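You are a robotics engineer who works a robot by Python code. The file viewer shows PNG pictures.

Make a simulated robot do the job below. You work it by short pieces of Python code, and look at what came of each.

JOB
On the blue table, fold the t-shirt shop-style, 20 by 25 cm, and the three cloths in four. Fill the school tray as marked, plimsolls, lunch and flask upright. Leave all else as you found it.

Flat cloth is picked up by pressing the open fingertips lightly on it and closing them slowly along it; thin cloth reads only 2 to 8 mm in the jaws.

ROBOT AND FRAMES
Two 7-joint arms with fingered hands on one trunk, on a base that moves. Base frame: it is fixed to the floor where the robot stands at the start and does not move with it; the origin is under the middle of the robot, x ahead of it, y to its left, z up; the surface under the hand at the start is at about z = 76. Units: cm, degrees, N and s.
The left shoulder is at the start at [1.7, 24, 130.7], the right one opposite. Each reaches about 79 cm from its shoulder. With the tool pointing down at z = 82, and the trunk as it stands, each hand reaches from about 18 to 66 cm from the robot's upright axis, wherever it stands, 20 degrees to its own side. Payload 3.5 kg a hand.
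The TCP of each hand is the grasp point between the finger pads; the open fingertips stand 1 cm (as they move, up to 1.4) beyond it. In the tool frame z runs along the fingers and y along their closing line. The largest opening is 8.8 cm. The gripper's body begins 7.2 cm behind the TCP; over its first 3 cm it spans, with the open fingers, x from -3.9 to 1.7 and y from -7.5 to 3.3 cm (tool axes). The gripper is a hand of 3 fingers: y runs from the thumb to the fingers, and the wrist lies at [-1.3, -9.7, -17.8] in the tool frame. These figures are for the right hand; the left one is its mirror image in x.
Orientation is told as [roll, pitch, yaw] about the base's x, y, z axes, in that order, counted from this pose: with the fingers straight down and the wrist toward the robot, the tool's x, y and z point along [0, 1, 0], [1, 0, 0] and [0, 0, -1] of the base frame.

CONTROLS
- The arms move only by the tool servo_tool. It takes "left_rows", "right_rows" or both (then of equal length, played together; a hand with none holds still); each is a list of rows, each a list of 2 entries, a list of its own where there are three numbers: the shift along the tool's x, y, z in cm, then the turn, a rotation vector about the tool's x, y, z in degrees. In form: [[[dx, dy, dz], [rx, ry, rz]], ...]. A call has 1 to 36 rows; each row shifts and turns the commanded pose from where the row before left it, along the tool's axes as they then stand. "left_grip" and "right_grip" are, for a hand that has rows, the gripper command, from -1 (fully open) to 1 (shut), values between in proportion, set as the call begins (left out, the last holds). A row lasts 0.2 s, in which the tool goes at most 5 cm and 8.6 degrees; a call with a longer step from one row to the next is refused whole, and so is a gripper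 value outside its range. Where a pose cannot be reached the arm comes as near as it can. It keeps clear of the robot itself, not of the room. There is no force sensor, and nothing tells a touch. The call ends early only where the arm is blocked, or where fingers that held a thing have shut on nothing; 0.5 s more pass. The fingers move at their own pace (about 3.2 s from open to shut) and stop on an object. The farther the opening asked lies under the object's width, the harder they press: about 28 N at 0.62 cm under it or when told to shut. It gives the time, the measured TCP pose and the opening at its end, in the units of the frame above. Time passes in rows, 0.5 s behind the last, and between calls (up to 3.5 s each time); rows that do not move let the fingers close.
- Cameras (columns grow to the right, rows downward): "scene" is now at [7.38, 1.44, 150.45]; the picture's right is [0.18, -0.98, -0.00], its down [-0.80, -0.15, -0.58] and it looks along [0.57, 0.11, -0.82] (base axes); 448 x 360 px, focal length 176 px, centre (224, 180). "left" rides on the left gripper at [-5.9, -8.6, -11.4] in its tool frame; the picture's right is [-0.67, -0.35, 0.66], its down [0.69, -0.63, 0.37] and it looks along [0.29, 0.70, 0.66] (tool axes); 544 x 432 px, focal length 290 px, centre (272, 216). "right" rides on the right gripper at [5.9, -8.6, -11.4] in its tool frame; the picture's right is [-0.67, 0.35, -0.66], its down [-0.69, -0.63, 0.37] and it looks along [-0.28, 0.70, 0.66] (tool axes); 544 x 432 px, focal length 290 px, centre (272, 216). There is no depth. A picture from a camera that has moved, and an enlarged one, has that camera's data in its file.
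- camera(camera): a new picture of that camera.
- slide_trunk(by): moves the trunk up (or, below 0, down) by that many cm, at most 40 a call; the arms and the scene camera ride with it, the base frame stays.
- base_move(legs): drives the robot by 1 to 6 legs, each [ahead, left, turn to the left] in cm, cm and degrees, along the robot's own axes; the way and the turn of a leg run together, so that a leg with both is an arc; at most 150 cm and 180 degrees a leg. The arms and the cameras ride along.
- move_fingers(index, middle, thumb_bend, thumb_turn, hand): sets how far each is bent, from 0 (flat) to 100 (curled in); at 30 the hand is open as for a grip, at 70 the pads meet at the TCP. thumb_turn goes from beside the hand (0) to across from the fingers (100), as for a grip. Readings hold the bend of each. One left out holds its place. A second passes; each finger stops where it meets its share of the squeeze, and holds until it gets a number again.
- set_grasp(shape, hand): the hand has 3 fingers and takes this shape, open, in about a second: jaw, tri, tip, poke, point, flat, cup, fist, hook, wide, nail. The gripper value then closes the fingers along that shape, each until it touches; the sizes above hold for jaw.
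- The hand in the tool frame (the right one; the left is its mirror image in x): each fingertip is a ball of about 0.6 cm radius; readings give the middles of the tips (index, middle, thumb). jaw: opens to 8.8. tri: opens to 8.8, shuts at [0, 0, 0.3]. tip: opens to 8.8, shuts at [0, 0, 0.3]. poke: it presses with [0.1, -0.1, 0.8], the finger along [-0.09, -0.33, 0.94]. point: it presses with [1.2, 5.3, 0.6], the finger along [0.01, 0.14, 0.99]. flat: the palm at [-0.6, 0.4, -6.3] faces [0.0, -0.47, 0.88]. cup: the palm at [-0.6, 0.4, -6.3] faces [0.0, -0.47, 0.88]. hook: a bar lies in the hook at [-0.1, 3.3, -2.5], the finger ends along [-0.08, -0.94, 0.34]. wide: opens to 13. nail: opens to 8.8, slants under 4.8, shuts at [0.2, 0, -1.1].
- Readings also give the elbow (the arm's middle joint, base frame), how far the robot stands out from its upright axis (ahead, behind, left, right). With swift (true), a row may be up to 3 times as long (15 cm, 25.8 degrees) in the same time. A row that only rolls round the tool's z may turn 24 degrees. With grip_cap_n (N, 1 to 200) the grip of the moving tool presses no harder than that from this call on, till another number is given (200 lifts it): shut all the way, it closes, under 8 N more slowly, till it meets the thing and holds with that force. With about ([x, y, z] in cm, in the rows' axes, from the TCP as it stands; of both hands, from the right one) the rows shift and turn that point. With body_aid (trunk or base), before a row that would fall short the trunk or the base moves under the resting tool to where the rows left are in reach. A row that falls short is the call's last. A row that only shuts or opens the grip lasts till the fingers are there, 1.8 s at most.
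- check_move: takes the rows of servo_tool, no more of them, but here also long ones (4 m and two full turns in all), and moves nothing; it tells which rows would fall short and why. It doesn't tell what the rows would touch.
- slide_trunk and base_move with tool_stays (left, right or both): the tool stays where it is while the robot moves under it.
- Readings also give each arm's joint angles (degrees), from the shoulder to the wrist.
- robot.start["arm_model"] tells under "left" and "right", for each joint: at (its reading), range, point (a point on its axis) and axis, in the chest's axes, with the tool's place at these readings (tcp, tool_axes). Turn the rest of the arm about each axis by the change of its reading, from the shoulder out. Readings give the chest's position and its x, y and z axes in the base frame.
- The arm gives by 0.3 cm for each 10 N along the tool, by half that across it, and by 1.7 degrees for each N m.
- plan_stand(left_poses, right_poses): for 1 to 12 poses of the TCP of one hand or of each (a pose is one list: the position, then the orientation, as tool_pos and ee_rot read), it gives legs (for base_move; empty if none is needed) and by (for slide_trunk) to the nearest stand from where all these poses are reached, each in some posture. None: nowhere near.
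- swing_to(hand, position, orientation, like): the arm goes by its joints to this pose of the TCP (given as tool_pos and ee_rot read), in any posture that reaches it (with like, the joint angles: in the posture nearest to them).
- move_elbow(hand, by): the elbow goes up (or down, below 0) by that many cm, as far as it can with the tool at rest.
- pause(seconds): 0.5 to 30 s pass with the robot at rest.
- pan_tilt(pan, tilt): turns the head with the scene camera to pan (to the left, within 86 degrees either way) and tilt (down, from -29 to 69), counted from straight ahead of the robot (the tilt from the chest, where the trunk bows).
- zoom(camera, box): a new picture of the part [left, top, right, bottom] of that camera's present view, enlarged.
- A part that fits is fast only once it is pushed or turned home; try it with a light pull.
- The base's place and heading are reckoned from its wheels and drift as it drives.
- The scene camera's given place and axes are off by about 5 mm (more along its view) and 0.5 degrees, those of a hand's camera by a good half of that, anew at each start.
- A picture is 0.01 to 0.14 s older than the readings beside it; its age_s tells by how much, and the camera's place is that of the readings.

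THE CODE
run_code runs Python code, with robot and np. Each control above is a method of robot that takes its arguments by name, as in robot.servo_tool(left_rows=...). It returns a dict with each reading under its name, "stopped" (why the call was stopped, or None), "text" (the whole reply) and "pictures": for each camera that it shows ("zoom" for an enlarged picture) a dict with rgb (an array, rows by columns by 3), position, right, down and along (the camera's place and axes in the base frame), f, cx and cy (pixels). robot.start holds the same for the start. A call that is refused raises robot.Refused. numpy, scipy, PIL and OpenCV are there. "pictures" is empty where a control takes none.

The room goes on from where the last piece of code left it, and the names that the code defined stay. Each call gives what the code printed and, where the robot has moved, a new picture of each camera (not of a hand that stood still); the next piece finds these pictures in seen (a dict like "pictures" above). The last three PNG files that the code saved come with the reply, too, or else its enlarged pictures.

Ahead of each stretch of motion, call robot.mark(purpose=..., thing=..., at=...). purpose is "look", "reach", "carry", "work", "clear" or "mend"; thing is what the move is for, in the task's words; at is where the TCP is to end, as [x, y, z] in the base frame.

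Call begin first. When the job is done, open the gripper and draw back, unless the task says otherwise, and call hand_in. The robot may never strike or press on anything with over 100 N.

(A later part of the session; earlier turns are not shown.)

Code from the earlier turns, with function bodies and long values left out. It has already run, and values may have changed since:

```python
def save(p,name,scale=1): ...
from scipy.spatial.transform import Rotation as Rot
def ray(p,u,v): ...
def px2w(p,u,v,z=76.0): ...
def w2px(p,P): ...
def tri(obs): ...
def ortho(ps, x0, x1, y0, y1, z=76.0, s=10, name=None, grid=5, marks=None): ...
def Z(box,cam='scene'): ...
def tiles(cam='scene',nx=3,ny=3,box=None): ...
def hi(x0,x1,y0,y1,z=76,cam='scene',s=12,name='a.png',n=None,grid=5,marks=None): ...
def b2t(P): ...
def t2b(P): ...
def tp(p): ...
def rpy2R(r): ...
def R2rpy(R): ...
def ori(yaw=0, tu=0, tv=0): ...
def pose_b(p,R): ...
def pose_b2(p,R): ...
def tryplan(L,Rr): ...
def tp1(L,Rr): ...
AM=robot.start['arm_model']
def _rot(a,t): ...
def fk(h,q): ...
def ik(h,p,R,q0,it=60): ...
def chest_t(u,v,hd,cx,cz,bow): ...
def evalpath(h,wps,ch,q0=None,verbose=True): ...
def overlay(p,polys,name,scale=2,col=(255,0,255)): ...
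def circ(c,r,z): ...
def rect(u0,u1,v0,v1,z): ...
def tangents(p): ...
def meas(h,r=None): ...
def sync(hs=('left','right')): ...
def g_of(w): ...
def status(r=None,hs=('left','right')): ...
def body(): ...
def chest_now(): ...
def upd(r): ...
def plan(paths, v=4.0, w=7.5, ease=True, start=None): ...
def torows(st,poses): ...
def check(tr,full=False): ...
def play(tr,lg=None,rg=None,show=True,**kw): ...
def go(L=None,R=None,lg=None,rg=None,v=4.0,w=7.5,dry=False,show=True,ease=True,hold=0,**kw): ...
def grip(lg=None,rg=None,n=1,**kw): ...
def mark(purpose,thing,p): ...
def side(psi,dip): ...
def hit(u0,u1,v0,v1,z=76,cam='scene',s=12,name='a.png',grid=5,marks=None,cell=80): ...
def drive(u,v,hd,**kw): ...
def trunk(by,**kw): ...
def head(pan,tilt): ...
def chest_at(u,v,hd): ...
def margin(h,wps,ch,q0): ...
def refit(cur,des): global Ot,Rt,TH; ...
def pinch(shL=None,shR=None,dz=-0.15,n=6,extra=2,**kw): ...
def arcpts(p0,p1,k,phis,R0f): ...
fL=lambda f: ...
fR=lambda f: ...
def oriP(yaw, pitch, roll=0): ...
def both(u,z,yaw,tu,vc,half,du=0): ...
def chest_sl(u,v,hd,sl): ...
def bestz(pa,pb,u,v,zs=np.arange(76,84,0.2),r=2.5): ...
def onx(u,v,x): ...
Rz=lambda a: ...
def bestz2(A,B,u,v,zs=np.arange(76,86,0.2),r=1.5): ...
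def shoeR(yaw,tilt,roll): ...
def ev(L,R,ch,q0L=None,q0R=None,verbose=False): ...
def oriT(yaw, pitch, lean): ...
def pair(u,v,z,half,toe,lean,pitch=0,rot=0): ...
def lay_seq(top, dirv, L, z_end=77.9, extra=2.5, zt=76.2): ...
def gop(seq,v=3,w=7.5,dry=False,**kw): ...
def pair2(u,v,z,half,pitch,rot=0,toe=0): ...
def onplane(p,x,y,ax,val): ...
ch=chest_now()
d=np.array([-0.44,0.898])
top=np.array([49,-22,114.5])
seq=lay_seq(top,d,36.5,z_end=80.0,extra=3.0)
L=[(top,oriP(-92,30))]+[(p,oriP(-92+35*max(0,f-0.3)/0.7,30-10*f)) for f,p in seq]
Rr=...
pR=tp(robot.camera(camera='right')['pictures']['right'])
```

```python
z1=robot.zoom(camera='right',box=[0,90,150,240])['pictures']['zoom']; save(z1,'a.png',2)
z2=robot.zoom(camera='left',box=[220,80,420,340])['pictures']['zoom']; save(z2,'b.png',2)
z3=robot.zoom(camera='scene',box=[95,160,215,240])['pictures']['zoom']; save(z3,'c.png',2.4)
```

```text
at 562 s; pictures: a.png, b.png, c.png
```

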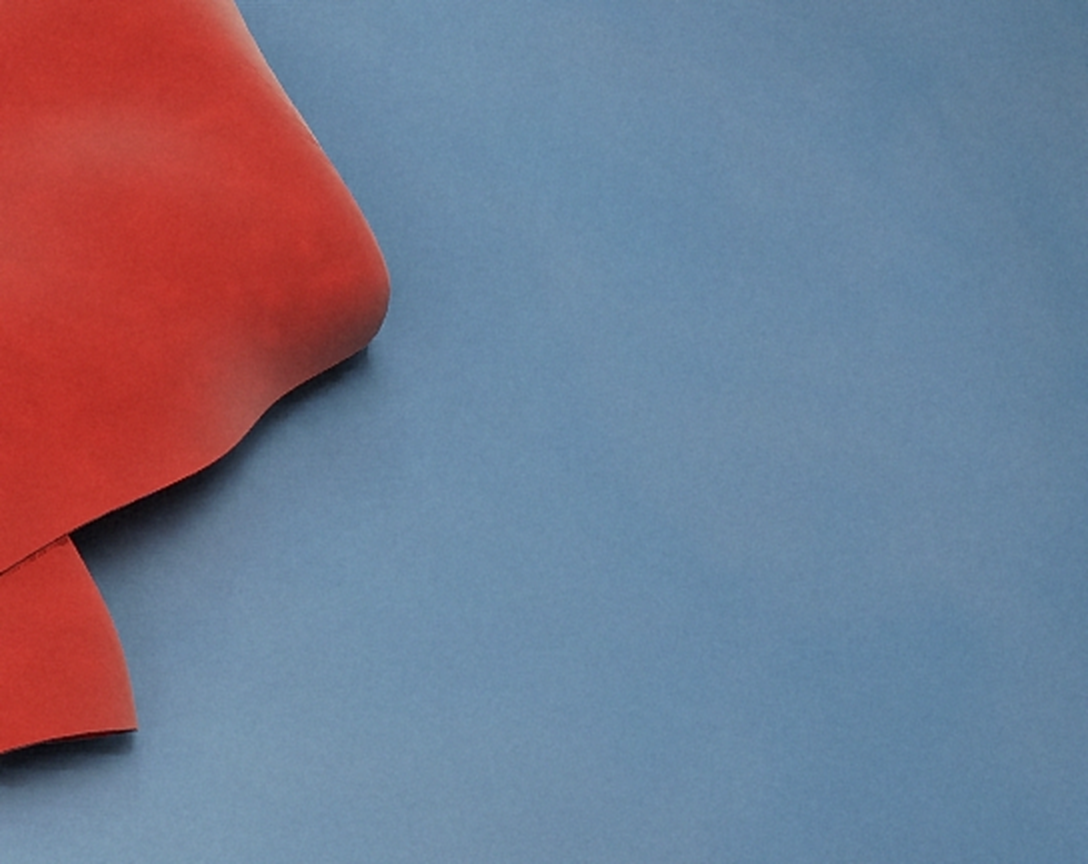

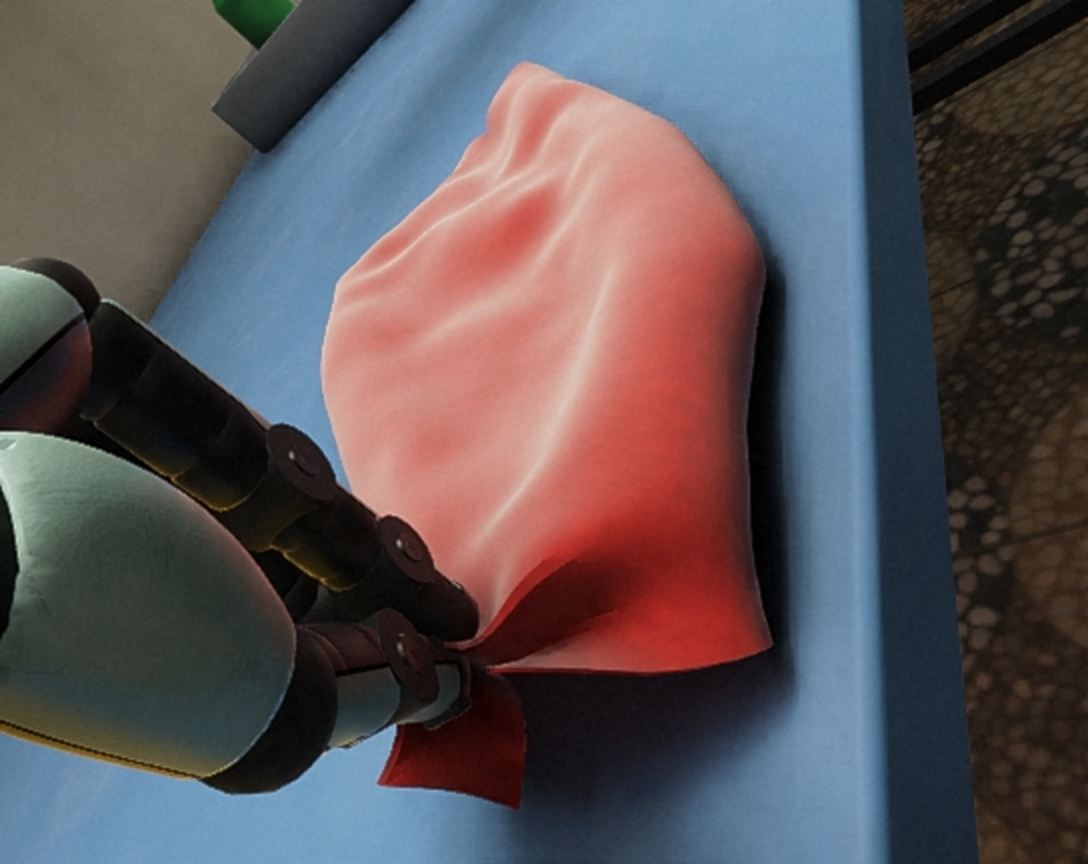

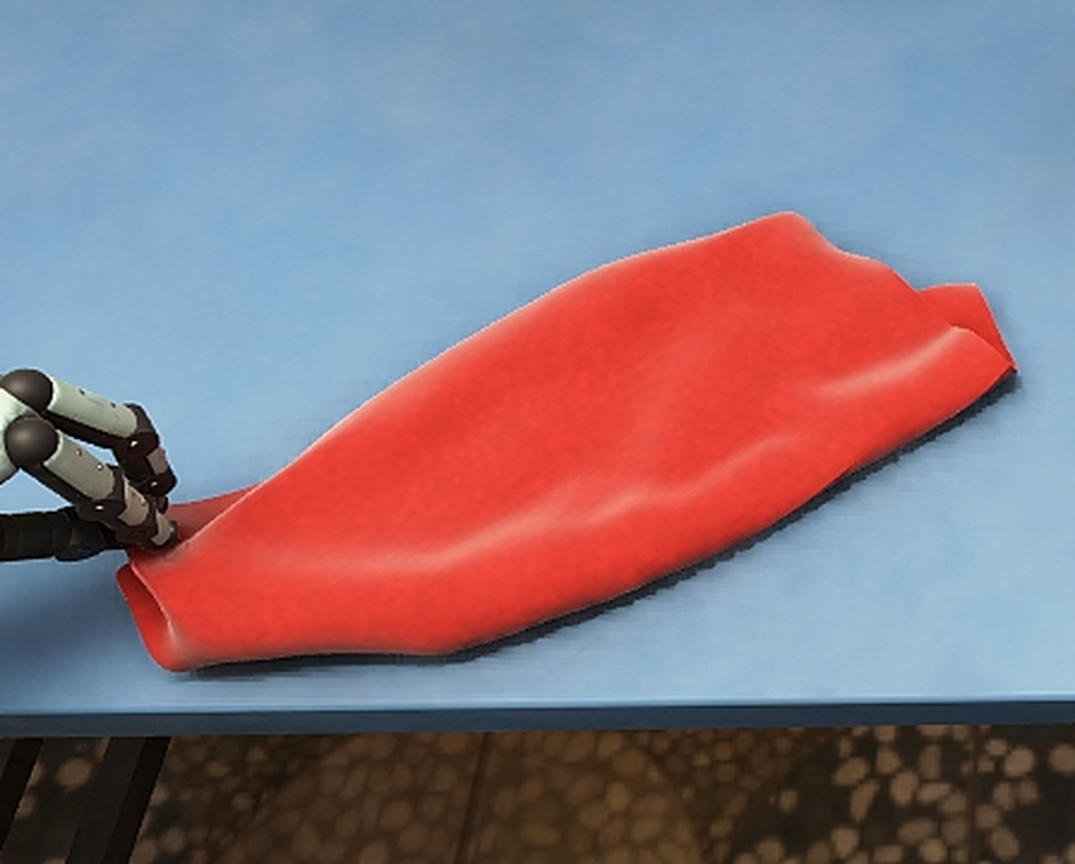

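```python
a,b,c=tp(z1),tp(z2),tp(z3)
print('lower piece corner',tri([(a,135/2,730/2),(c,975/2.4,285/2.4)]))
print('tip',tri([(b,522/2,62/2),(c,1017/2.4,370/2.4)]))
print('cross',tri([(a,68/2,537/2),(c,918/2.4,291/2.4)]))
print('hem bump',tri([(a,225/2,458/2),(c,882/2.4,260/2.4)]))
print('hem dip',tri([(a,280/2,400/2),(c,835/2.4,250/2.4)]))
print('roll end',tri([(a,388/2,290/2),(c,790/2.4,211/2.4)]))
print('F on table',px2w(a,368/2,348/2,76.3))
print('near fold pt',tri([(b,770/2,648/2),(c,170/2.4,668/2.4)]))
print('piece',px2w(b,520/2,808/2,77),px2w(b,380/2,783/2,77))
z4=robot.zoom(camera='scene',box=[172,170,217,206])['pictures']['zoom']; save(z4,'a.png',2.4)
z5=robot.zoom(camera='left',box=[270,90,370,170])['pictures']['zoom']; save(z5,'b.png',2)
z6=robot.zoom(camera='right',box=[0,160,90,232])['pictures']['zoom']; save(z6,'c.png',2)
```

```text
lower piece corner (array([ 43.32269769, -13.11815013,  76.53217735]), [0.002958505684408326, 0.0029585056843982015])
tip (array([ 38.88858824, -15.04166669,  77.76093085]), [0.22943614838149376, 0.22943614838147805])
cross (array([ 42.51347747, -10.97628222,  77.34322725]), [0.00017067383403953837, 0.00017067383403603466])
hem bump (array([44.03452126, -9.38603513, 77.36264589]), [0.03796657385808748, 0.03796657385807939])
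hem dip (array([45.06334739, -7.27560054, 76.38314675]), [0.08954894202656012, 0.08954894202654248])
roll end (array([46.24535883, -5.48699134, 77.37372208]), [0.1661516092857341, 0.16615160928573516])
F on table [46.15401552 -5.91030706 76.3       ]
near fold pt (array([27.17121309, 13.44218559, 77.2839809 ]), [0.05484936367385775, 0.054849363673863644])
piece [31.68944248 15.33177497 77.        ] [35.73877678 14.59785242 77.        ]
at 562 s; pictures: a.png, b.png, c.png
```

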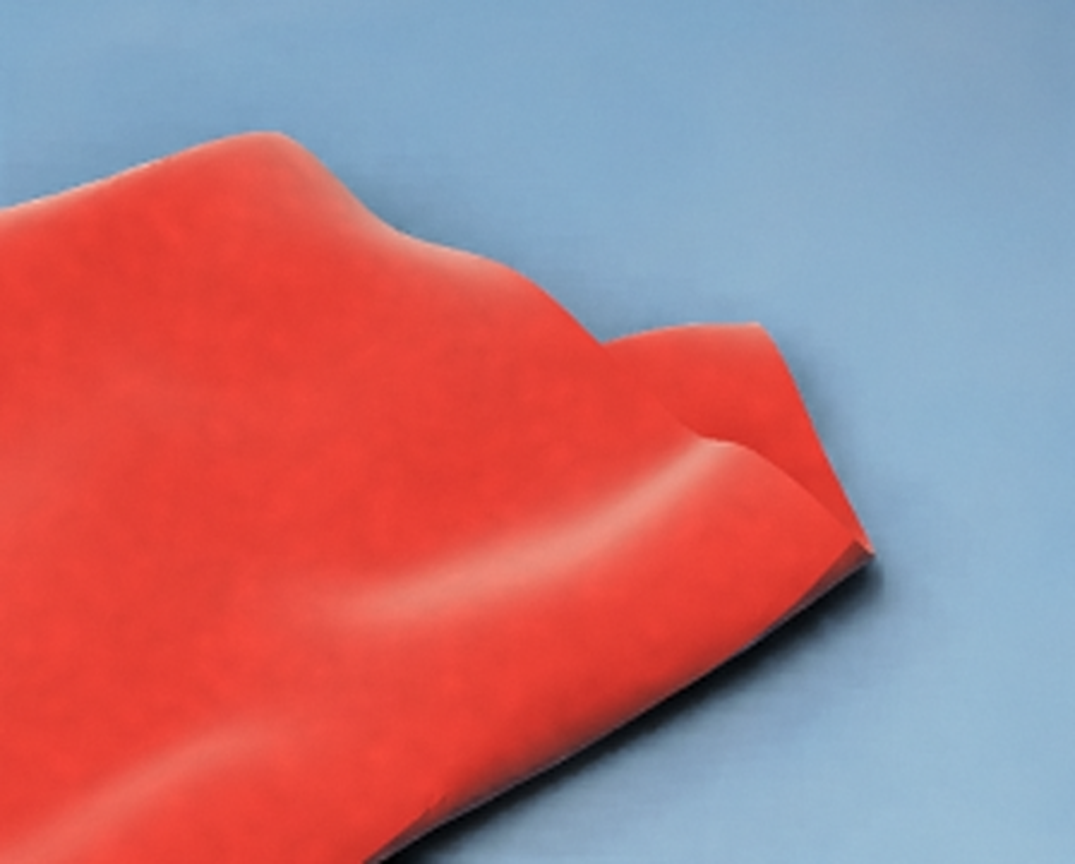

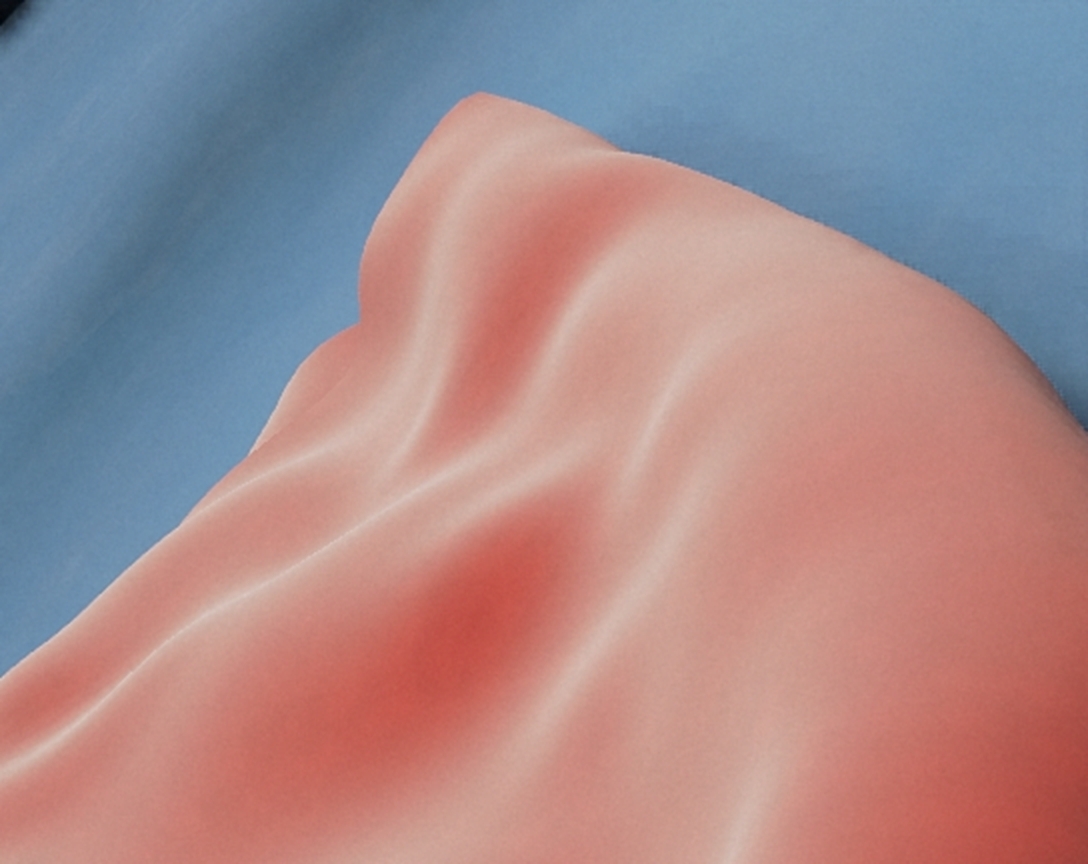

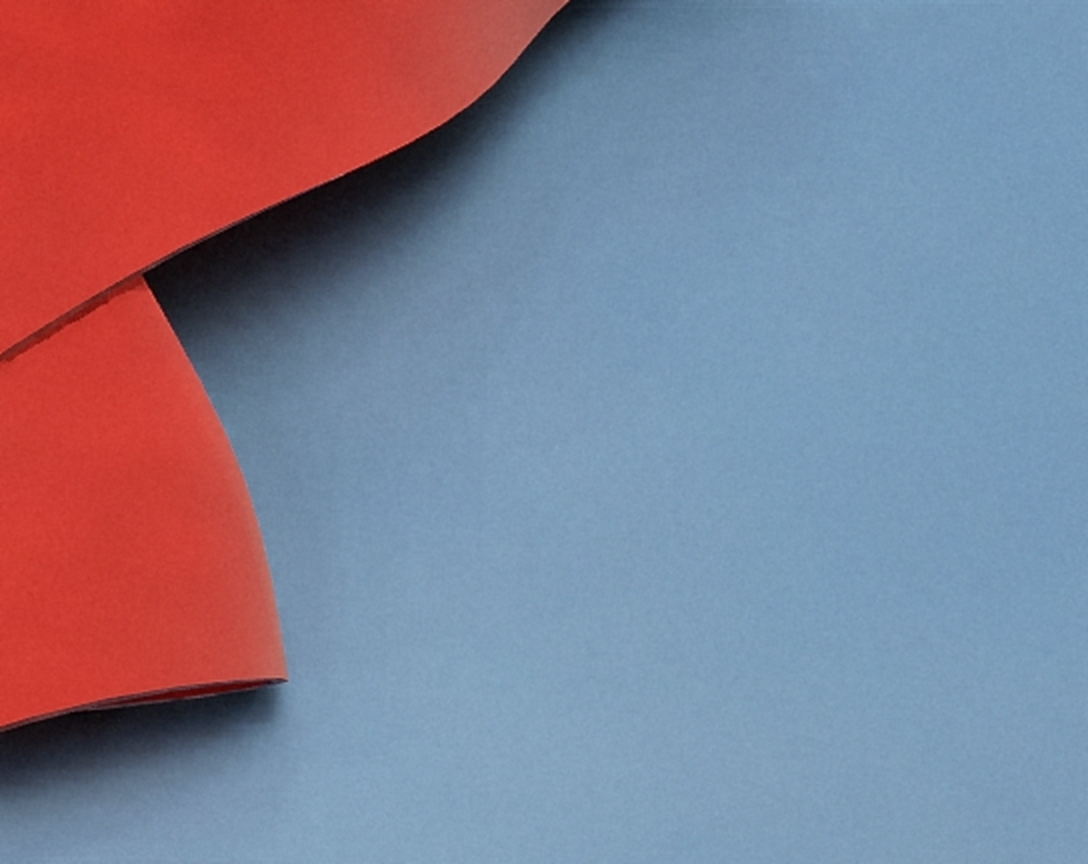

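```python
qLn=np.array([-7,72,-2,108,135,-49,-59.]); qRn=np.array([63,37,-42,97,71,-69,34.])
ch=chest_now()
P=np.array([45.1,-4.2,76.95])
Rw=[(P+[0.5,-3,6],ori(40)),(P,ori(40)),((48,-8,88),oriP(50,5)),((52,-15,98),oriP(68,10)),((54,-24,102),oriP(85,12)),((54,-30,102),oriP(88,12))]
evalpath('right',Rw,ch,qRn);
Lw=[((31.4,13.8,80),oriP(-57,20)),((32,8,89),oriP(-48,22)),((31,-4,98),oriP(-30,25)),((30.5,-18,102),oriP(-20,30)),((30.5,-28,102),oriP(-20,30))]
evalpath('left',Lw,ch,qLn);
print(AM['left']['range'])
```

```text
right [45.6 -7.2 83. ] err 0.0 0 q [ 73  10 -55  75  60 -79  54] elb [ 27 -40  98] wr [ 39 -14 101]
right [45.1 -4.2 77. ] err 0.0 0 q [ 71   2 -59  63  52 -68  51] elb [ 25 -37  96] wr [ 39 -11  95]
right [48 -8 88] err 0.0 0 q [ 76  15 -51  76  68 -73  38] elb [ 28 -42 100] wr [ 42 -17 105]
right [ 52 -15  98] err 0.0 0 q [ 82  26 -41  71  99 -77   5] elb [ 30 -47 105] wr [ 48 -27 114]
right [ 54 -24 102] err 0.0 0 q [ 85  31 -34  56 126 -96 -20] elb [ 30 -49 108] wr [ 54 -37 117]
right [ 54 -30 102] err 0.0 0 q [  83   36  -30   55  133 -105  -23] elb [ 29 -52 108] wr [ 55 -43 117]
left [31.4 13.8 80. ] err 0.0 0 q [ -7  71  -2 108 134 -50 -58] elb [ -3  32 101] wr [24 27 93]
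left [32  8 89] err 0.0 0 q [-13  89   4 127 118 -23 -34] elb [ -2  34 110] wr [ 22  20 102]
left [31 -4 98] err 2.3 6 q [-49 124  52 142  30 -31 100] elb [  8  29 123] wr [ 21   7 111]
left [ 30.5 -18.  102. ] err 5.5 14 q [-49 139  73 142  51 -51 116] elb [ 14  23 127] wr [ 20  -3 116]
left [ 30.5 -28.  102. ] err 12.2 23 q [-49 139  73 142  39 -41 120] elb [ 14  23 127] wr [ 20  -3 116]
[[-66.0, 170.0], [-23.0, 147.0], [-147.0, 147.0], [2.0, 144.0], [-164.0, 164.0], [-164.0, 164.0], [-172.0, 172.0]]
at 562 s; pictures: none, as the robot has not moved
```

```python
Lw=[((31.4,13.8,80),oriP(-57,20)),((33,11,89),oriP(-64,22)),((36,3,98),oriP(-80,22)),((37,-4,104),oriP(-90,22)),((35,-4,101),oriP(-90,22)),((45,-4,93),oriP(-90,20)),((55,-4,83),oriP(-90,15)),((58,-4,78),oriP(-90,12))]
Rw=[(P,ori(40)),((45,-9,87),oriP(32,8)),((41,-20,98),oriP(15,15)),((37,-28,104),oriP(3,15)),((35,-28,101),oriP(3,15)),((45,-28,93),oriP(3,15)),((55,-28,83),oriP(3,15)),((58,-28,78),oriP(3,15))]
evalpath('left',Lw,ch,qLn); evalpath('right',Rw,ch,qRn);
print()
ch2=chest_sl(3,-68.5,-4,-19)
evalpath('left',[((47.5,-100,96),oriP(-90,10)),((47.5,-94,91),oriP(-90,10)),((47.5,-87,82),oriP(-90,15))],ch2,np.array([89,48,-41,86,145,-72,-16.]))
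evalpath('right',[((57.5,-100,96),oriP(90,5)),((57.5,-94,91),oriP(90,0)),((57.5,-87,82),oriP(90,-10))],ch2,np.array([54,50,-20,72,139,-91,-39.]));
```

```text
left [31.4 13.8 80. ] err 0.0 0 q [ -7  71  -2 108 134 -50 -58] elb [ -3  32 101] wr [24 27 93]
left [33 11 89] err 0.0 0 q [ -1  79   3 112 142 -57 -49] elb [  0  33 104] wr [ 27  26 102]
left [36  3 98] err 0.0 0 q [ 34  79 -16 110 149 -71 -36] elb [  9  32 106] wr [ 35  19 111]
left [ 37  -4 104] err 0.0 0 q [ 57  70 -26 107 150 -80 -24] elb [ 17  28 107] wr [ 38  12 117]
left [ 35  -4 101] err 0.0 0 q [ 49  71 -23 112 147 -77 -26] elb [ 15  29 105] wr [ 36  12 114]
left [45 -4 93] err 0.0 0 q [ 57  54 -31  85 142 -87 -36] elb [ 21  23 101] wr [ 46  11 106]
left [55 -4 83] err 0.0 0 q [ 72  31 -34  31 136 -99 -59] elb [ 28  11 102] wr [56 10 98]
left [58 -4 78] err 2.0 6 q [ 76  34 -67  31 154 -78 -74] elb [ 28  11 103] wr [55  9 94]
right [45.1 -4.2 77. ] err 0.0 0 q [ 70   2 -57  63  51 -69  50] elb [ 25 -37  96] wr [ 38 -11  95]
right [45 -9 87] err 0.0 0 q [ 68  13 -51  90  51 -88  68] elb [ 26 -43  96] wr [ 35 -16 103]
right [ 41 -20  98] err 0.0 0 q [  64   22  -39  121   65 -130   99] elb [ 26 -48  96] wr [ 28 -25 113]
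right [ 37 -28 104] err 0.0 0 q [  78   42  -41  135  105 -154  142] elb [ 28 -55 106] wr [ 23 -30 119]
right [ 35 -28 101] err 0.0 0 q [  78   45  -50  140   99 -148  146] elb [ 27 -57 107] wr [ 21 -30 116]
right [ 45 -28  93] err 0.0 0 q [  58   35  -42  120   56 -118  100] elb [ 23 -55  96] wr [ 31 -30 108]
right [ 55 -28  83] err 0.0 0 q [ 60  32 -50  90  36 -81  85] elb [ 24 -53  96] wr [ 41 -30  98]
right [ 58 -28  78] err 0.0 0 q [ 61  27 -54  75  30 -67  81] elb [ 25 -51  95] wr [ 44 -30  93]

left [  47.5 -100.    96. ] err 0.0 0 q [102   2 -68  56 110 -54  -2] elb [ 40 -60 111] wr [ 49 -87 112]
left [ 47.5 -94.   91. ] err 0.0 0 q [ 94  13 -73  74 102 -48   2] elb [ 42 -53 108] wr [ 49 -81 107]
left [ 47.5 -87.   82. ] err 0.0 0 q [ 78  23 -76  84  93 -36  -8] elb [ 42 -46 102] wr [ 49 -73  97]
right [  57.5 -100.    96. ] err 0.0 0 q [  67   57  -30   67  147 -117  -32] elb [  31 -114  106] wr [  59 -111  113]
right [ 57.5 -94.   91. ] err 0.0 0 q [  64   50  -32   74  134 -108  -30] elb [  32 -112  103] wr [  59 -104  109]
right [ 57.5 -87.   82. ] err 0.0 0 q [  62   38  -40   75  113 -100  -27] elb [  33 -107   99] wr [ 59 -93 101]
at 562 s; pictures: none, as the robot has not moved
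```

```python
mark('reach','red cloth',P)
go(R=[(P+[0.6,-3,6],oriP(41,3)),(P+[0,0,2.5],ori(40)),(P,ori(40))],rg=g_of(3.7),v=[3.5,2.5,1.5])
pR=tp(robot.camera(camera='right')['pictures']['right']); 
z1=robot.zoom(camera='right',box=[130,200,380,400])['pictures']['zoom']; save(z1,'a.png',2)
z3=robot.zoom(camera='scene',box=[150,155,225,215])['pictures']['zoom']; save(z3,'c.png',2.2)
```

```text
right p [45.03 -4.26 77.06] dev [-0.07 -0.06  0.11] rdev 0.2 w 3.59 q [ 70   2 -57  64  52 -70  50] elb [ 25 -37  96]
    tips [[46.55, -2.41, 76.75], [47.44, -3.37, 76.63], [43.18, -5.93, 76.72]] bend [54.0, 53.0, 54.0, 100.0]
at 564 s; pictures: scene, right, a.png, c.png
```

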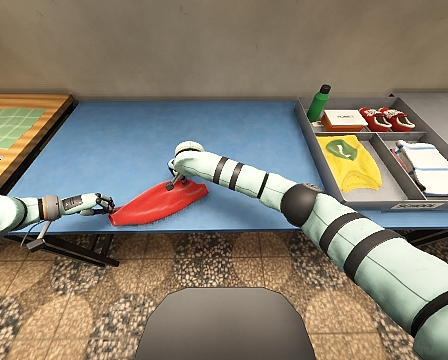

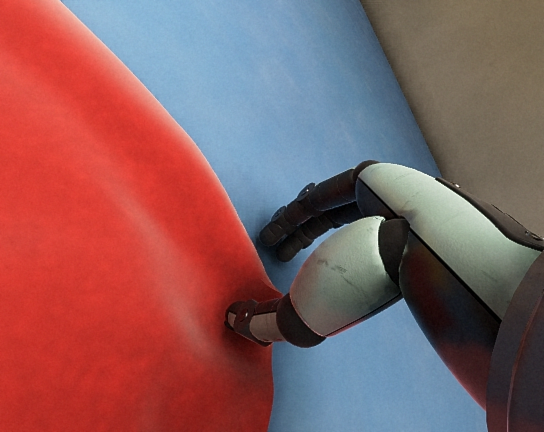

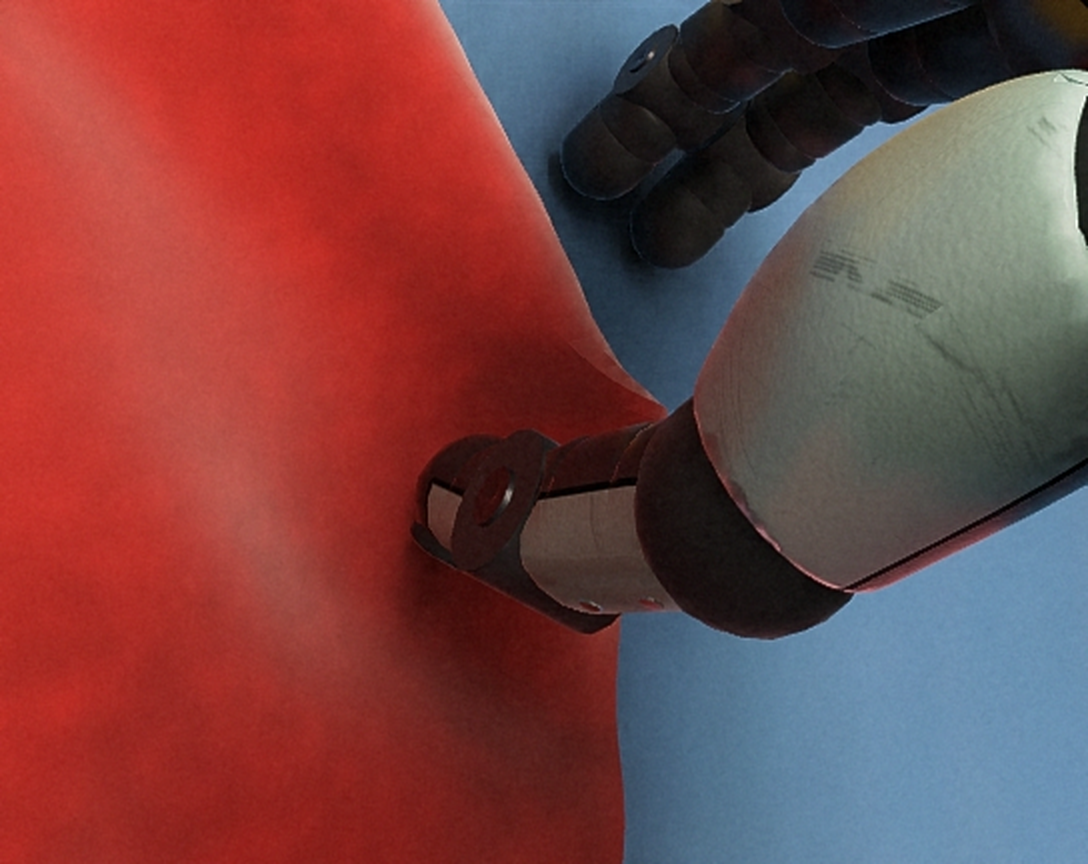

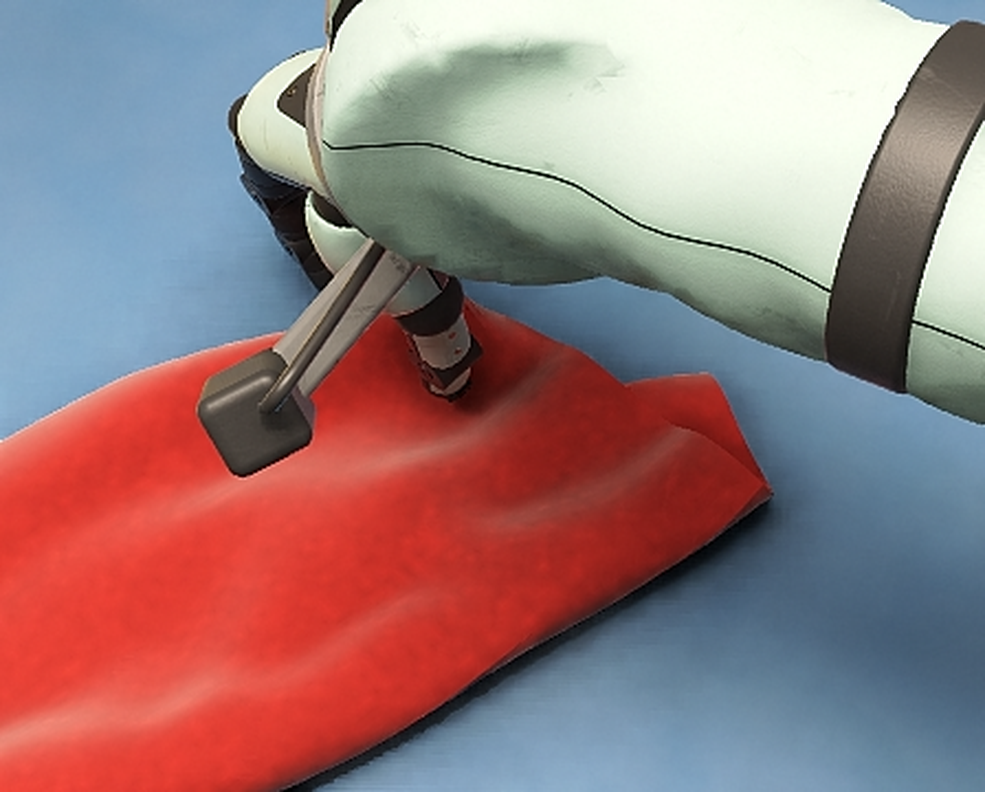

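```python
pinch(None,-0.5,dz=-0.05)
z1=robot.zoom(camera='right',box=[130,200,380,400])['pictures']['zoom']; save(z1,'a.png',2)
```

```text
right p [44.73 -4.53 77.08] dev [ 0.02 -0.01  0.18] rdev 0.2 w 0.0 q [ 69   3 -58  66  52 -70  51] elb [ 25 -37  96]
    tips [[44.39, -4.17, 76.77], [45.27, -5.32, 76.81], [44.18, -5.11, 76.77]] bend [71.0, 72.0, 69.0, 100.0]
at 568 s; pictures: scene, right, a.png
```

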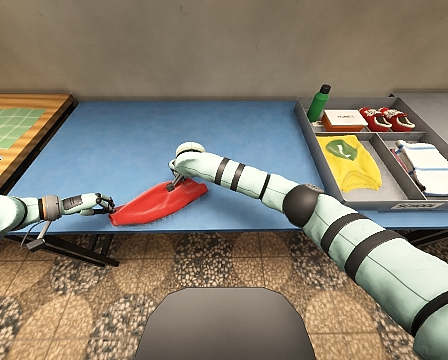

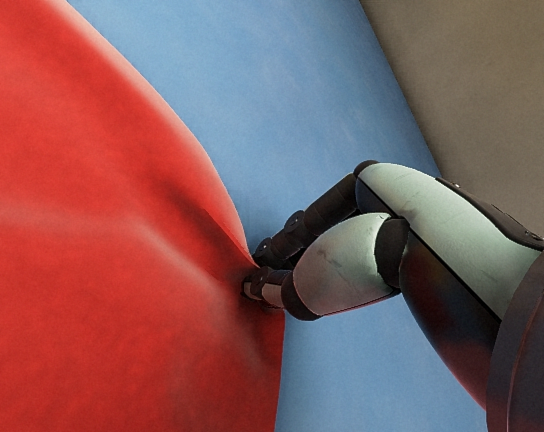

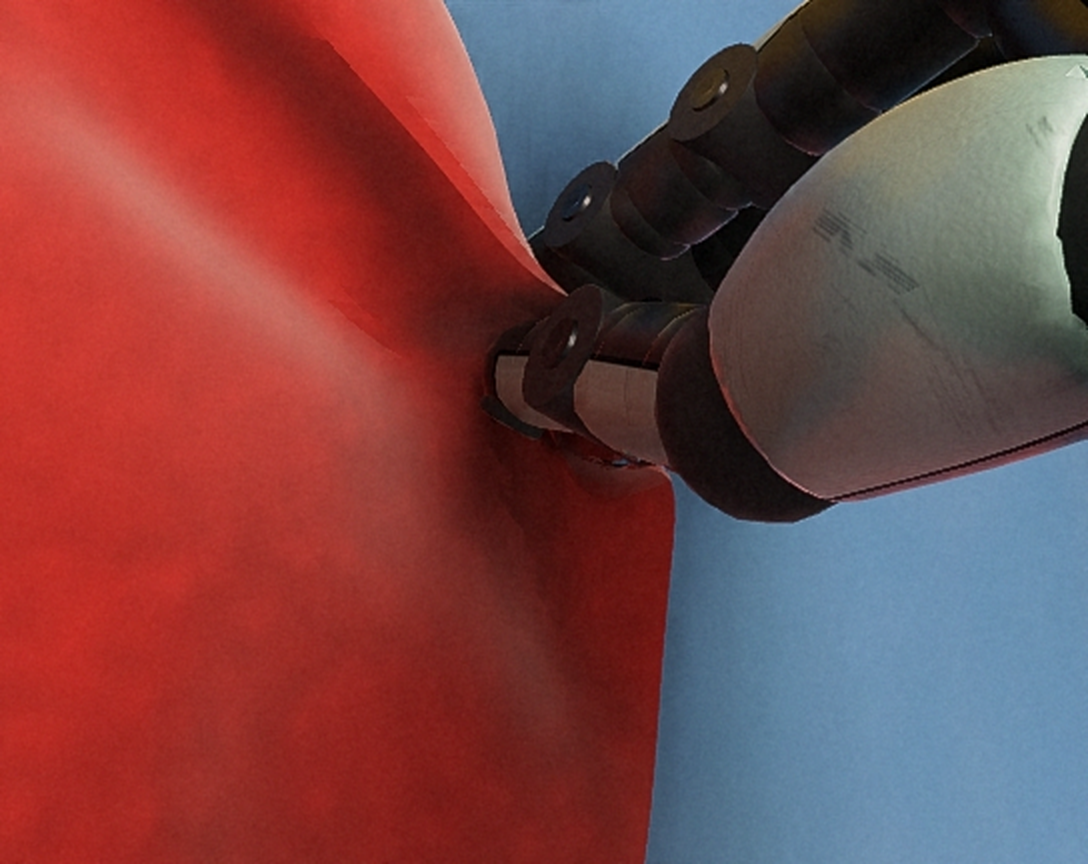

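```python
Lw=[((31.8,13,84),oriP(-58,20)),((34,8.5,92),oriP(-68,20)),((37,-1,100),oriP(-82,20)),((38,-7,104),oriP(-88,20))]
Rw=[((45,-5.6,83),oriP(38,2)),((44,-12.2,92),oriP(28,8)),((41,-23.7,100),oriP(12,13)),((38,-30.3,104),oriP(4,14))]
mark('work','red cloth',Rw[-1][0])
go(L=Lw,R=Rw,v=[2,3,3.2,3])
z3=robot.zoom(camera='scene',box=[130,70,320,230])['pictures']['zoom']; save(z3,'c.png',2.2)
```

```text
left p [ 37.97  -7.1  104.07] dev [-0.03 -0.1   0.07] rdev 0.2 w 0.0 q [ 63  68 -31 108 144 -76 -18] elb [ 19  27 108]
    tips [[37.44, -7.21, 103.83], [39.0, -7.11, 103.64], [38.13, -6.68, 103.6]] bend [71.0, 72.0, 70.0, 100.0]
right p [ 38.   -30.45 103.94] dev [ 0.   -0.15 -0.06] rdev 0.3 w 0.0 q [  76   49  -39  136   98 -141  129] elb [ 26 -59 107]
    tips [[38.01, -29.94, 103.63], [37.94, -31.4, 103.64], [37.26, -30.54, 103.44]] bend [71.0, 72.0, 69.0, 100.0]
at 572 s; pictures: scene, right, left, c.png
```

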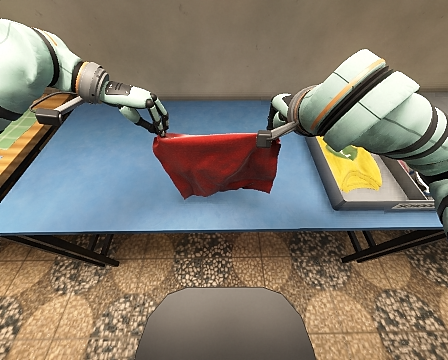

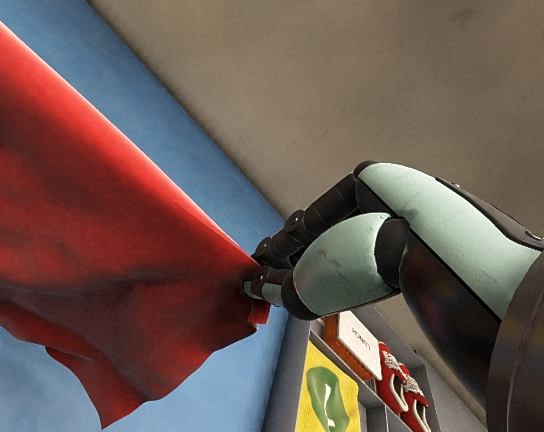

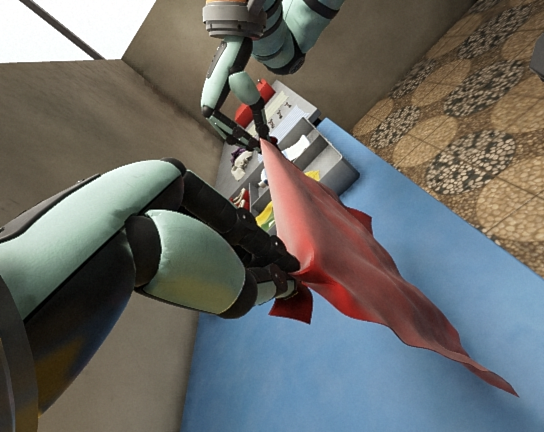

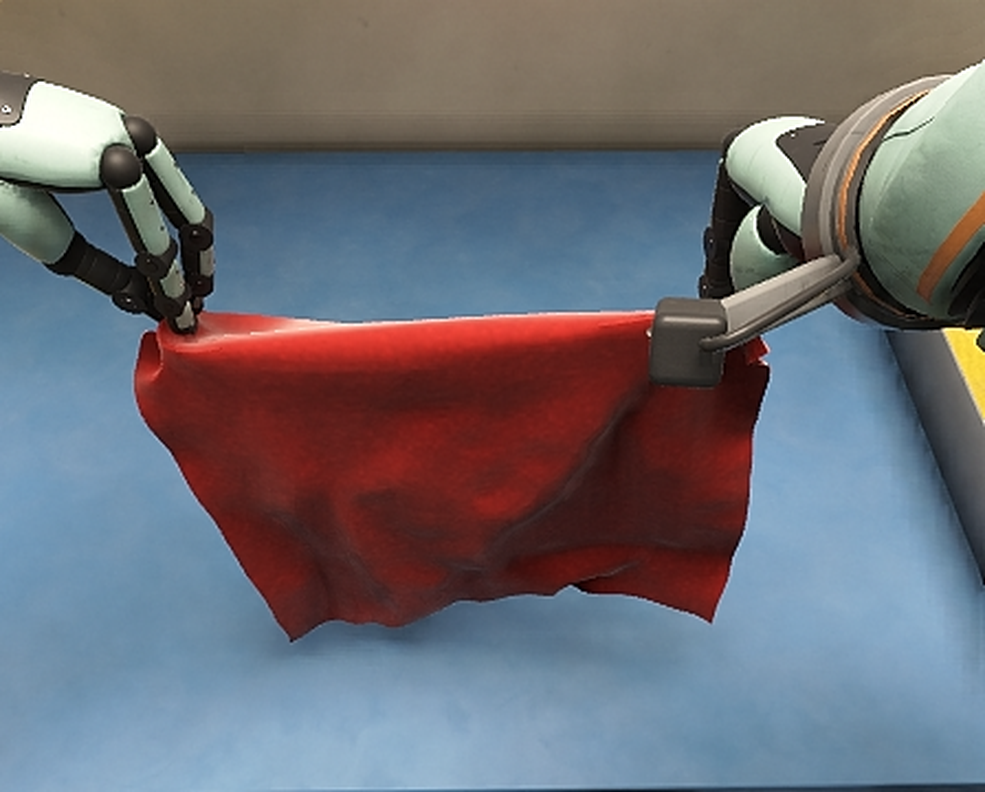

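```python
c=tp(z3); pL=tp(robot.camera(camera='left')['pictures']['left']); pR=tp(robot.camera(camera='right')['pictures']['right'])
print('D',tri([(c,292/2.2,641/2.2),(pL,518,395)]))
print('C',tri([(c,713/2.2,623/2.2),(pR,102,429)]))
zl=robot.zoom(camera='left',box=[230,110,544,410])['pictures']['zoom']; save(zl,'a.png',2)
zr=robot.zoom(camera='right',box=[0,200,300,432])['pictures']['zoom']; save(zr,'b.png',2)
```

```text
D (array([35.54582641, -7.48330893, 78.91430612]), [0.06647976668125402, 0.06647976668125424])
C (array([ 36.0121712 , -34.93556702,  80.40110725]), [0.12151359819298886, 0.1215135981929992])
at 574 s; pictures: a.png, b.png
```

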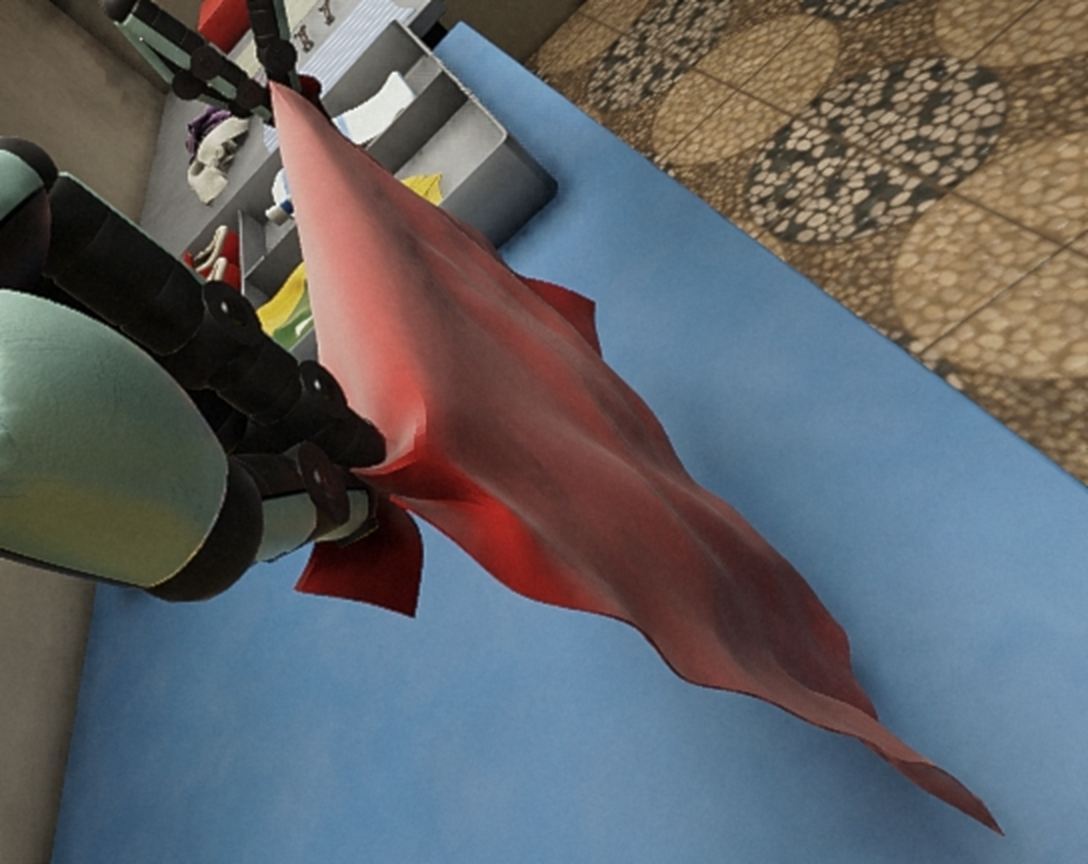

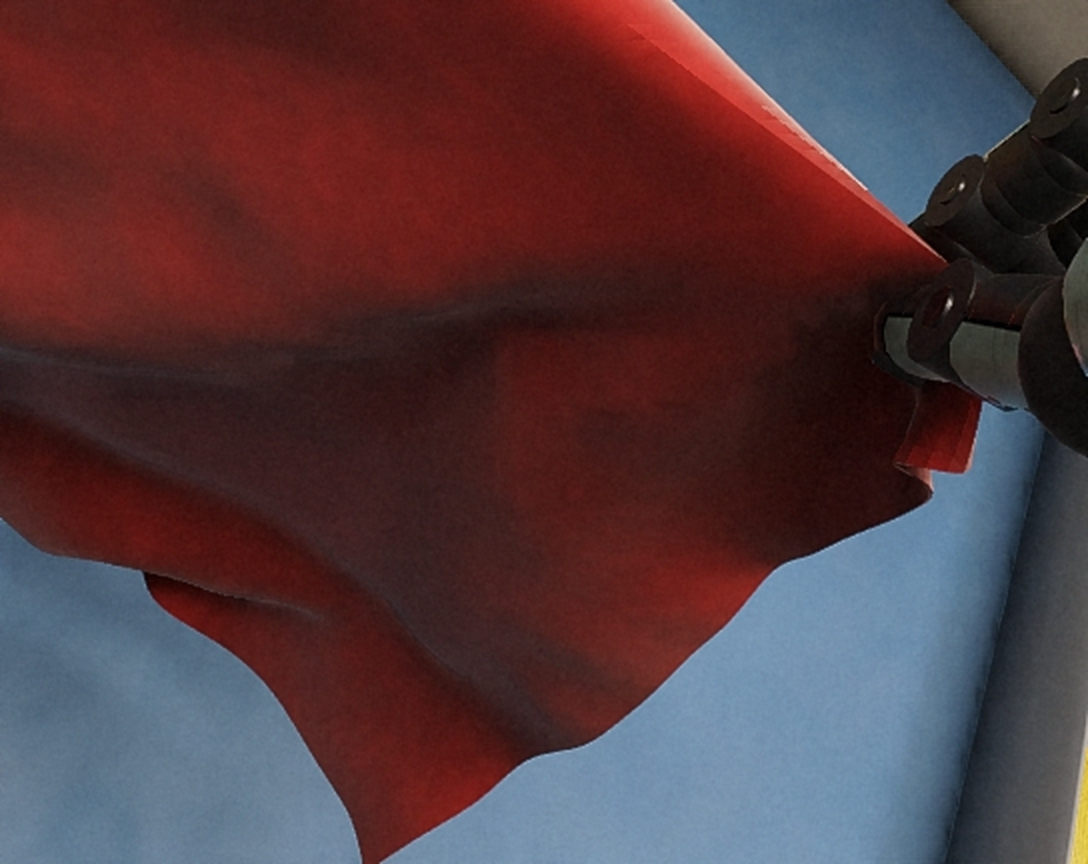

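```python
u0=32.7
def laypts(L,v):
    return [np.array([u0+x,v,76.2+h]) for x,h in ((2.6,L+1.6),(4.5,L-0.3),(3+0.26*L,0.86*L),(2+0.56*L,0.65*L),(2+0.81*L,0.41*L),(1.5+0.97*L,0.2*L),(L+1.7,1.6))]
pl=laypts(25.1,-7); pr=laypts(23.6,-30.3)
fr=[0,0.1,0.3,0.5,0.7,0.87,1]
Lw=[(p,Rot.from_euler('y',-12*f,degrees=True).as_matrix()@oriP(-88+14*f,20-5*f)) for p,f in zip(pl,fr)]
Rw=[(p,oriP(4,14+4*f)) for p,f in zip(pr,fr)]
evalpath('left',Lw,ch,np.array([63,68,-31,108,144,-76,-18.])); evalpath('right',Rw,ch,np.array([76,49,-39,136,98,-141,129.]));
tr=go(L=Lw,R=Rw,dry=True,v=2.8)
```

```text
left [ 35.3  -7.  102.9] err 0.0 0 q [ 58  70 -28 114 142 -73 -18] elb [ 17  28 107] wr [ 36   8 116]
left [ 37.2  -7.  101. ] err 0.0 0 q [ 57  67 -29 112 138 -73 -20] elb [ 18  27 106] wr [ 37   8 115]
left [42.2 -7.  97.8] err 0.0 0 q [ 58  61 -32 102 131 -73 -24] elb [ 20  25 104] wr [ 41   8 112]
left [48.8 -7.  92.5] err 0.0 0 q [ 59  51 -33  87 125 -73 -34] elb [ 22  22 101] wr [ 46   8 106]
left [55.  -7.  86.5] err 0.0 0 q [ 61  40 -33  65 121 -73 -48] elb [24 17 99] wr [ 51   7 100]
left [58.5 -7.  81.2] err 0.0 0 q [ 63  31 -31  47 119 -70 -62] elb [26 12 98] wr [54  7 95]
left [59.5 -7.  77.8] err 0.0 0 q [ 64  27 -29  38 117 -67 -70] elb [26 10 97] wr [54  7 92]
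right [ 35.3 -30.3 101.4] err 0.0 0 q [  76   51  -46  142   96 -140  136] elb [ 26 -60 107] wr [ 22 -33 116]
right [ 37.2 -30.3  99.5] err 0.0 0 q [  71   49  -45  139   86 -135  128] elb [ 25 -59 104] wr [ 24 -33 114]
right [ 41.8 -30.3  96.5] err 0.0 0 q [  62   44  -42  130   69 -124  109] elb [ 24 -59 100] wr [ 28 -33 111]
right [ 47.9 -30.3  91.5] err 0.0 0 q [  58   40  -43  115   51 -104   93] elb [ 23 -58  97] wr [ 34 -33 106]
right [ 53.8 -30.3  85.9] err 0.0 0 q [ 59  37 -47  98  39 -84  84] elb [ 23 -56  96] wr [ 40 -33 100]
right [ 57.1 -30.3  80.9] err 0.0 0 q [ 59  33 -51  85  31 -70  81] elb [ 24 -54  95] wr [ 43 -33  95]
right [ 58.  -30.3  77.8] err 0.0 0 q [ 58  31 -53  79  25 -63  80] elb [ 23 -53  94] wr [ 43 -33  92]
16 rows: every row is in reach
left fingertips at the last pose, as now bent (base frame): [[58.1, 4.7, 77.5], [59.4, 5.4, 77.6], [58.5, 5.5, 77.5]]
right fingertips at the last pose, as now bent (base frame): [[61.8, -17.6, 77.5], [62.0, -19.0, 77.5], [61.2, -18.3, 77.3]]
at 574 s; pictures: scene
```

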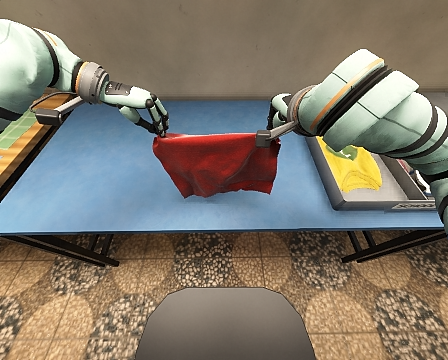

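```python
Lw=[(p+[0.4,0,0],R_) for p,R_ in Lw]; Rw=[(p+[0.4,0,0],R_) for p,R_ in Rw]
mark('work','red cloth',Rw[-1][0])
go(L=Lw,R=Rw,v=[2.2,2.2,2.8,2.8,2.8,2.5,1.8])
ts=hit(26,68,-42,4,z=76.3,s=20,name='a.png')
```

```text
left p [59.86 -7.14 77.9 ] dev [-0.04 -0.14  0.1 ] rdev 0.4 w 0.0 q [ 65  28 -32  37 121 -66 -71] elb [26 10 98]
    tips [[59.42, -7.37, 77.55], [60.91, -6.88, 77.68], [59.99, -6.67, 77.49]] bend [71.0, 72.0, 70.0, 100.0]
right p [ 58.37 -30.4   77.81] dev [-0.03 -0.1   0.01] rdev 0.3 w 0.0 q [ 59  31 -53  79  26 -64  80] elb [ 23 -53  95]
    tips [[58.4, -29.9, 77.5], [58.32, -31.35, 77.51], [57.65, -30.49, 77.26]] bend [71.0, 72.0, 69.0, 100.0]
at 578 s; pictures: scene, right, left, a.png
```

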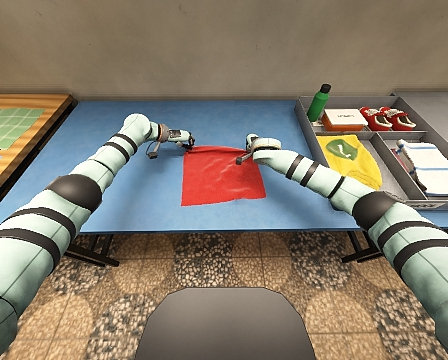

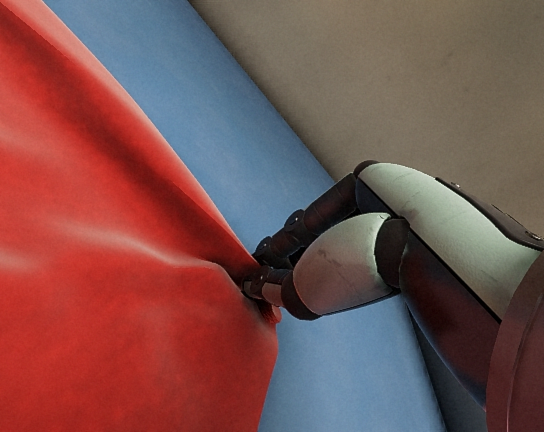

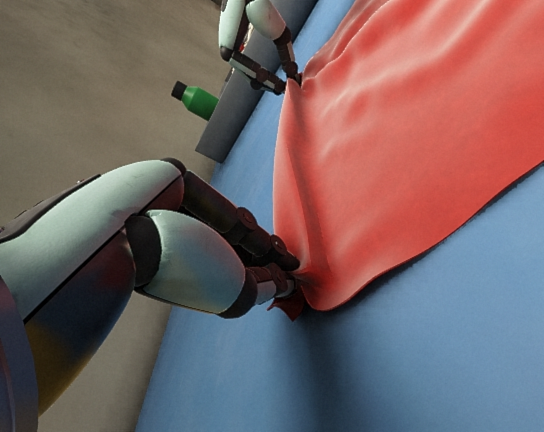

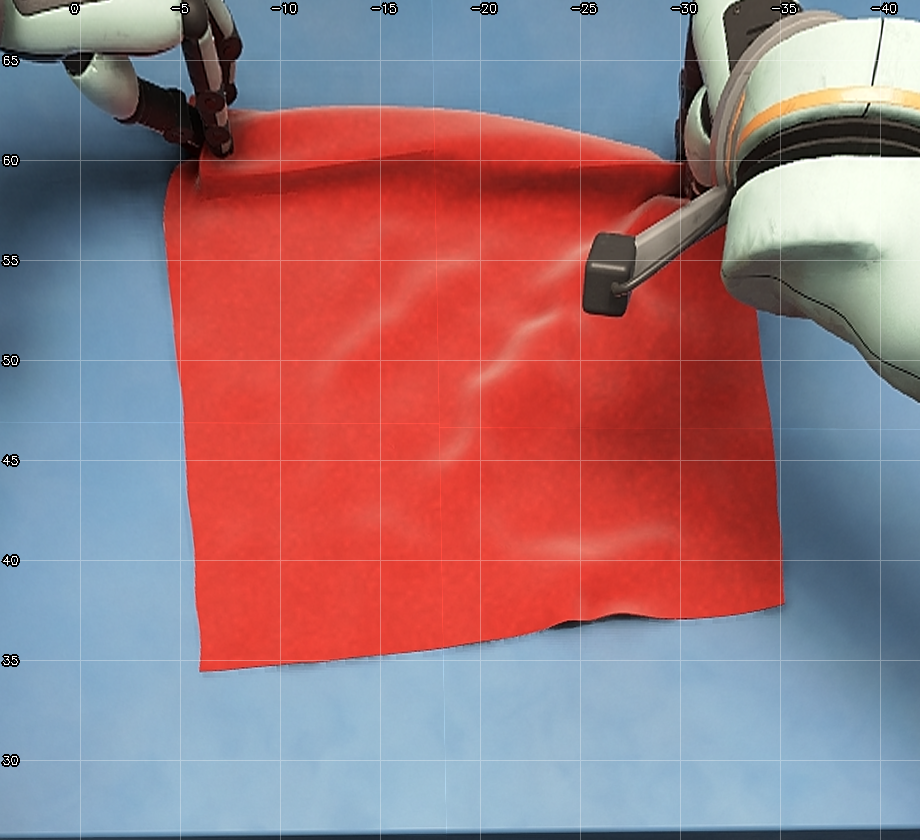

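```python
z1=robot.zoom(camera='scene',box=[222,180,277,215])['pictures']['zoom']; save(z1,'a.png',2.2)
z2=robot.zoom(camera='right',box=[170,220,350,400])['pictures']['zoom']; save(z2,'b.png',2)
z3=robot.zoom(camera='left',box=[230,0,430,130])['pictures']['zoom']; save(z3,'c.png',2)
```

```text
at 578 s; pictures: a.png, b.png, c.png
```

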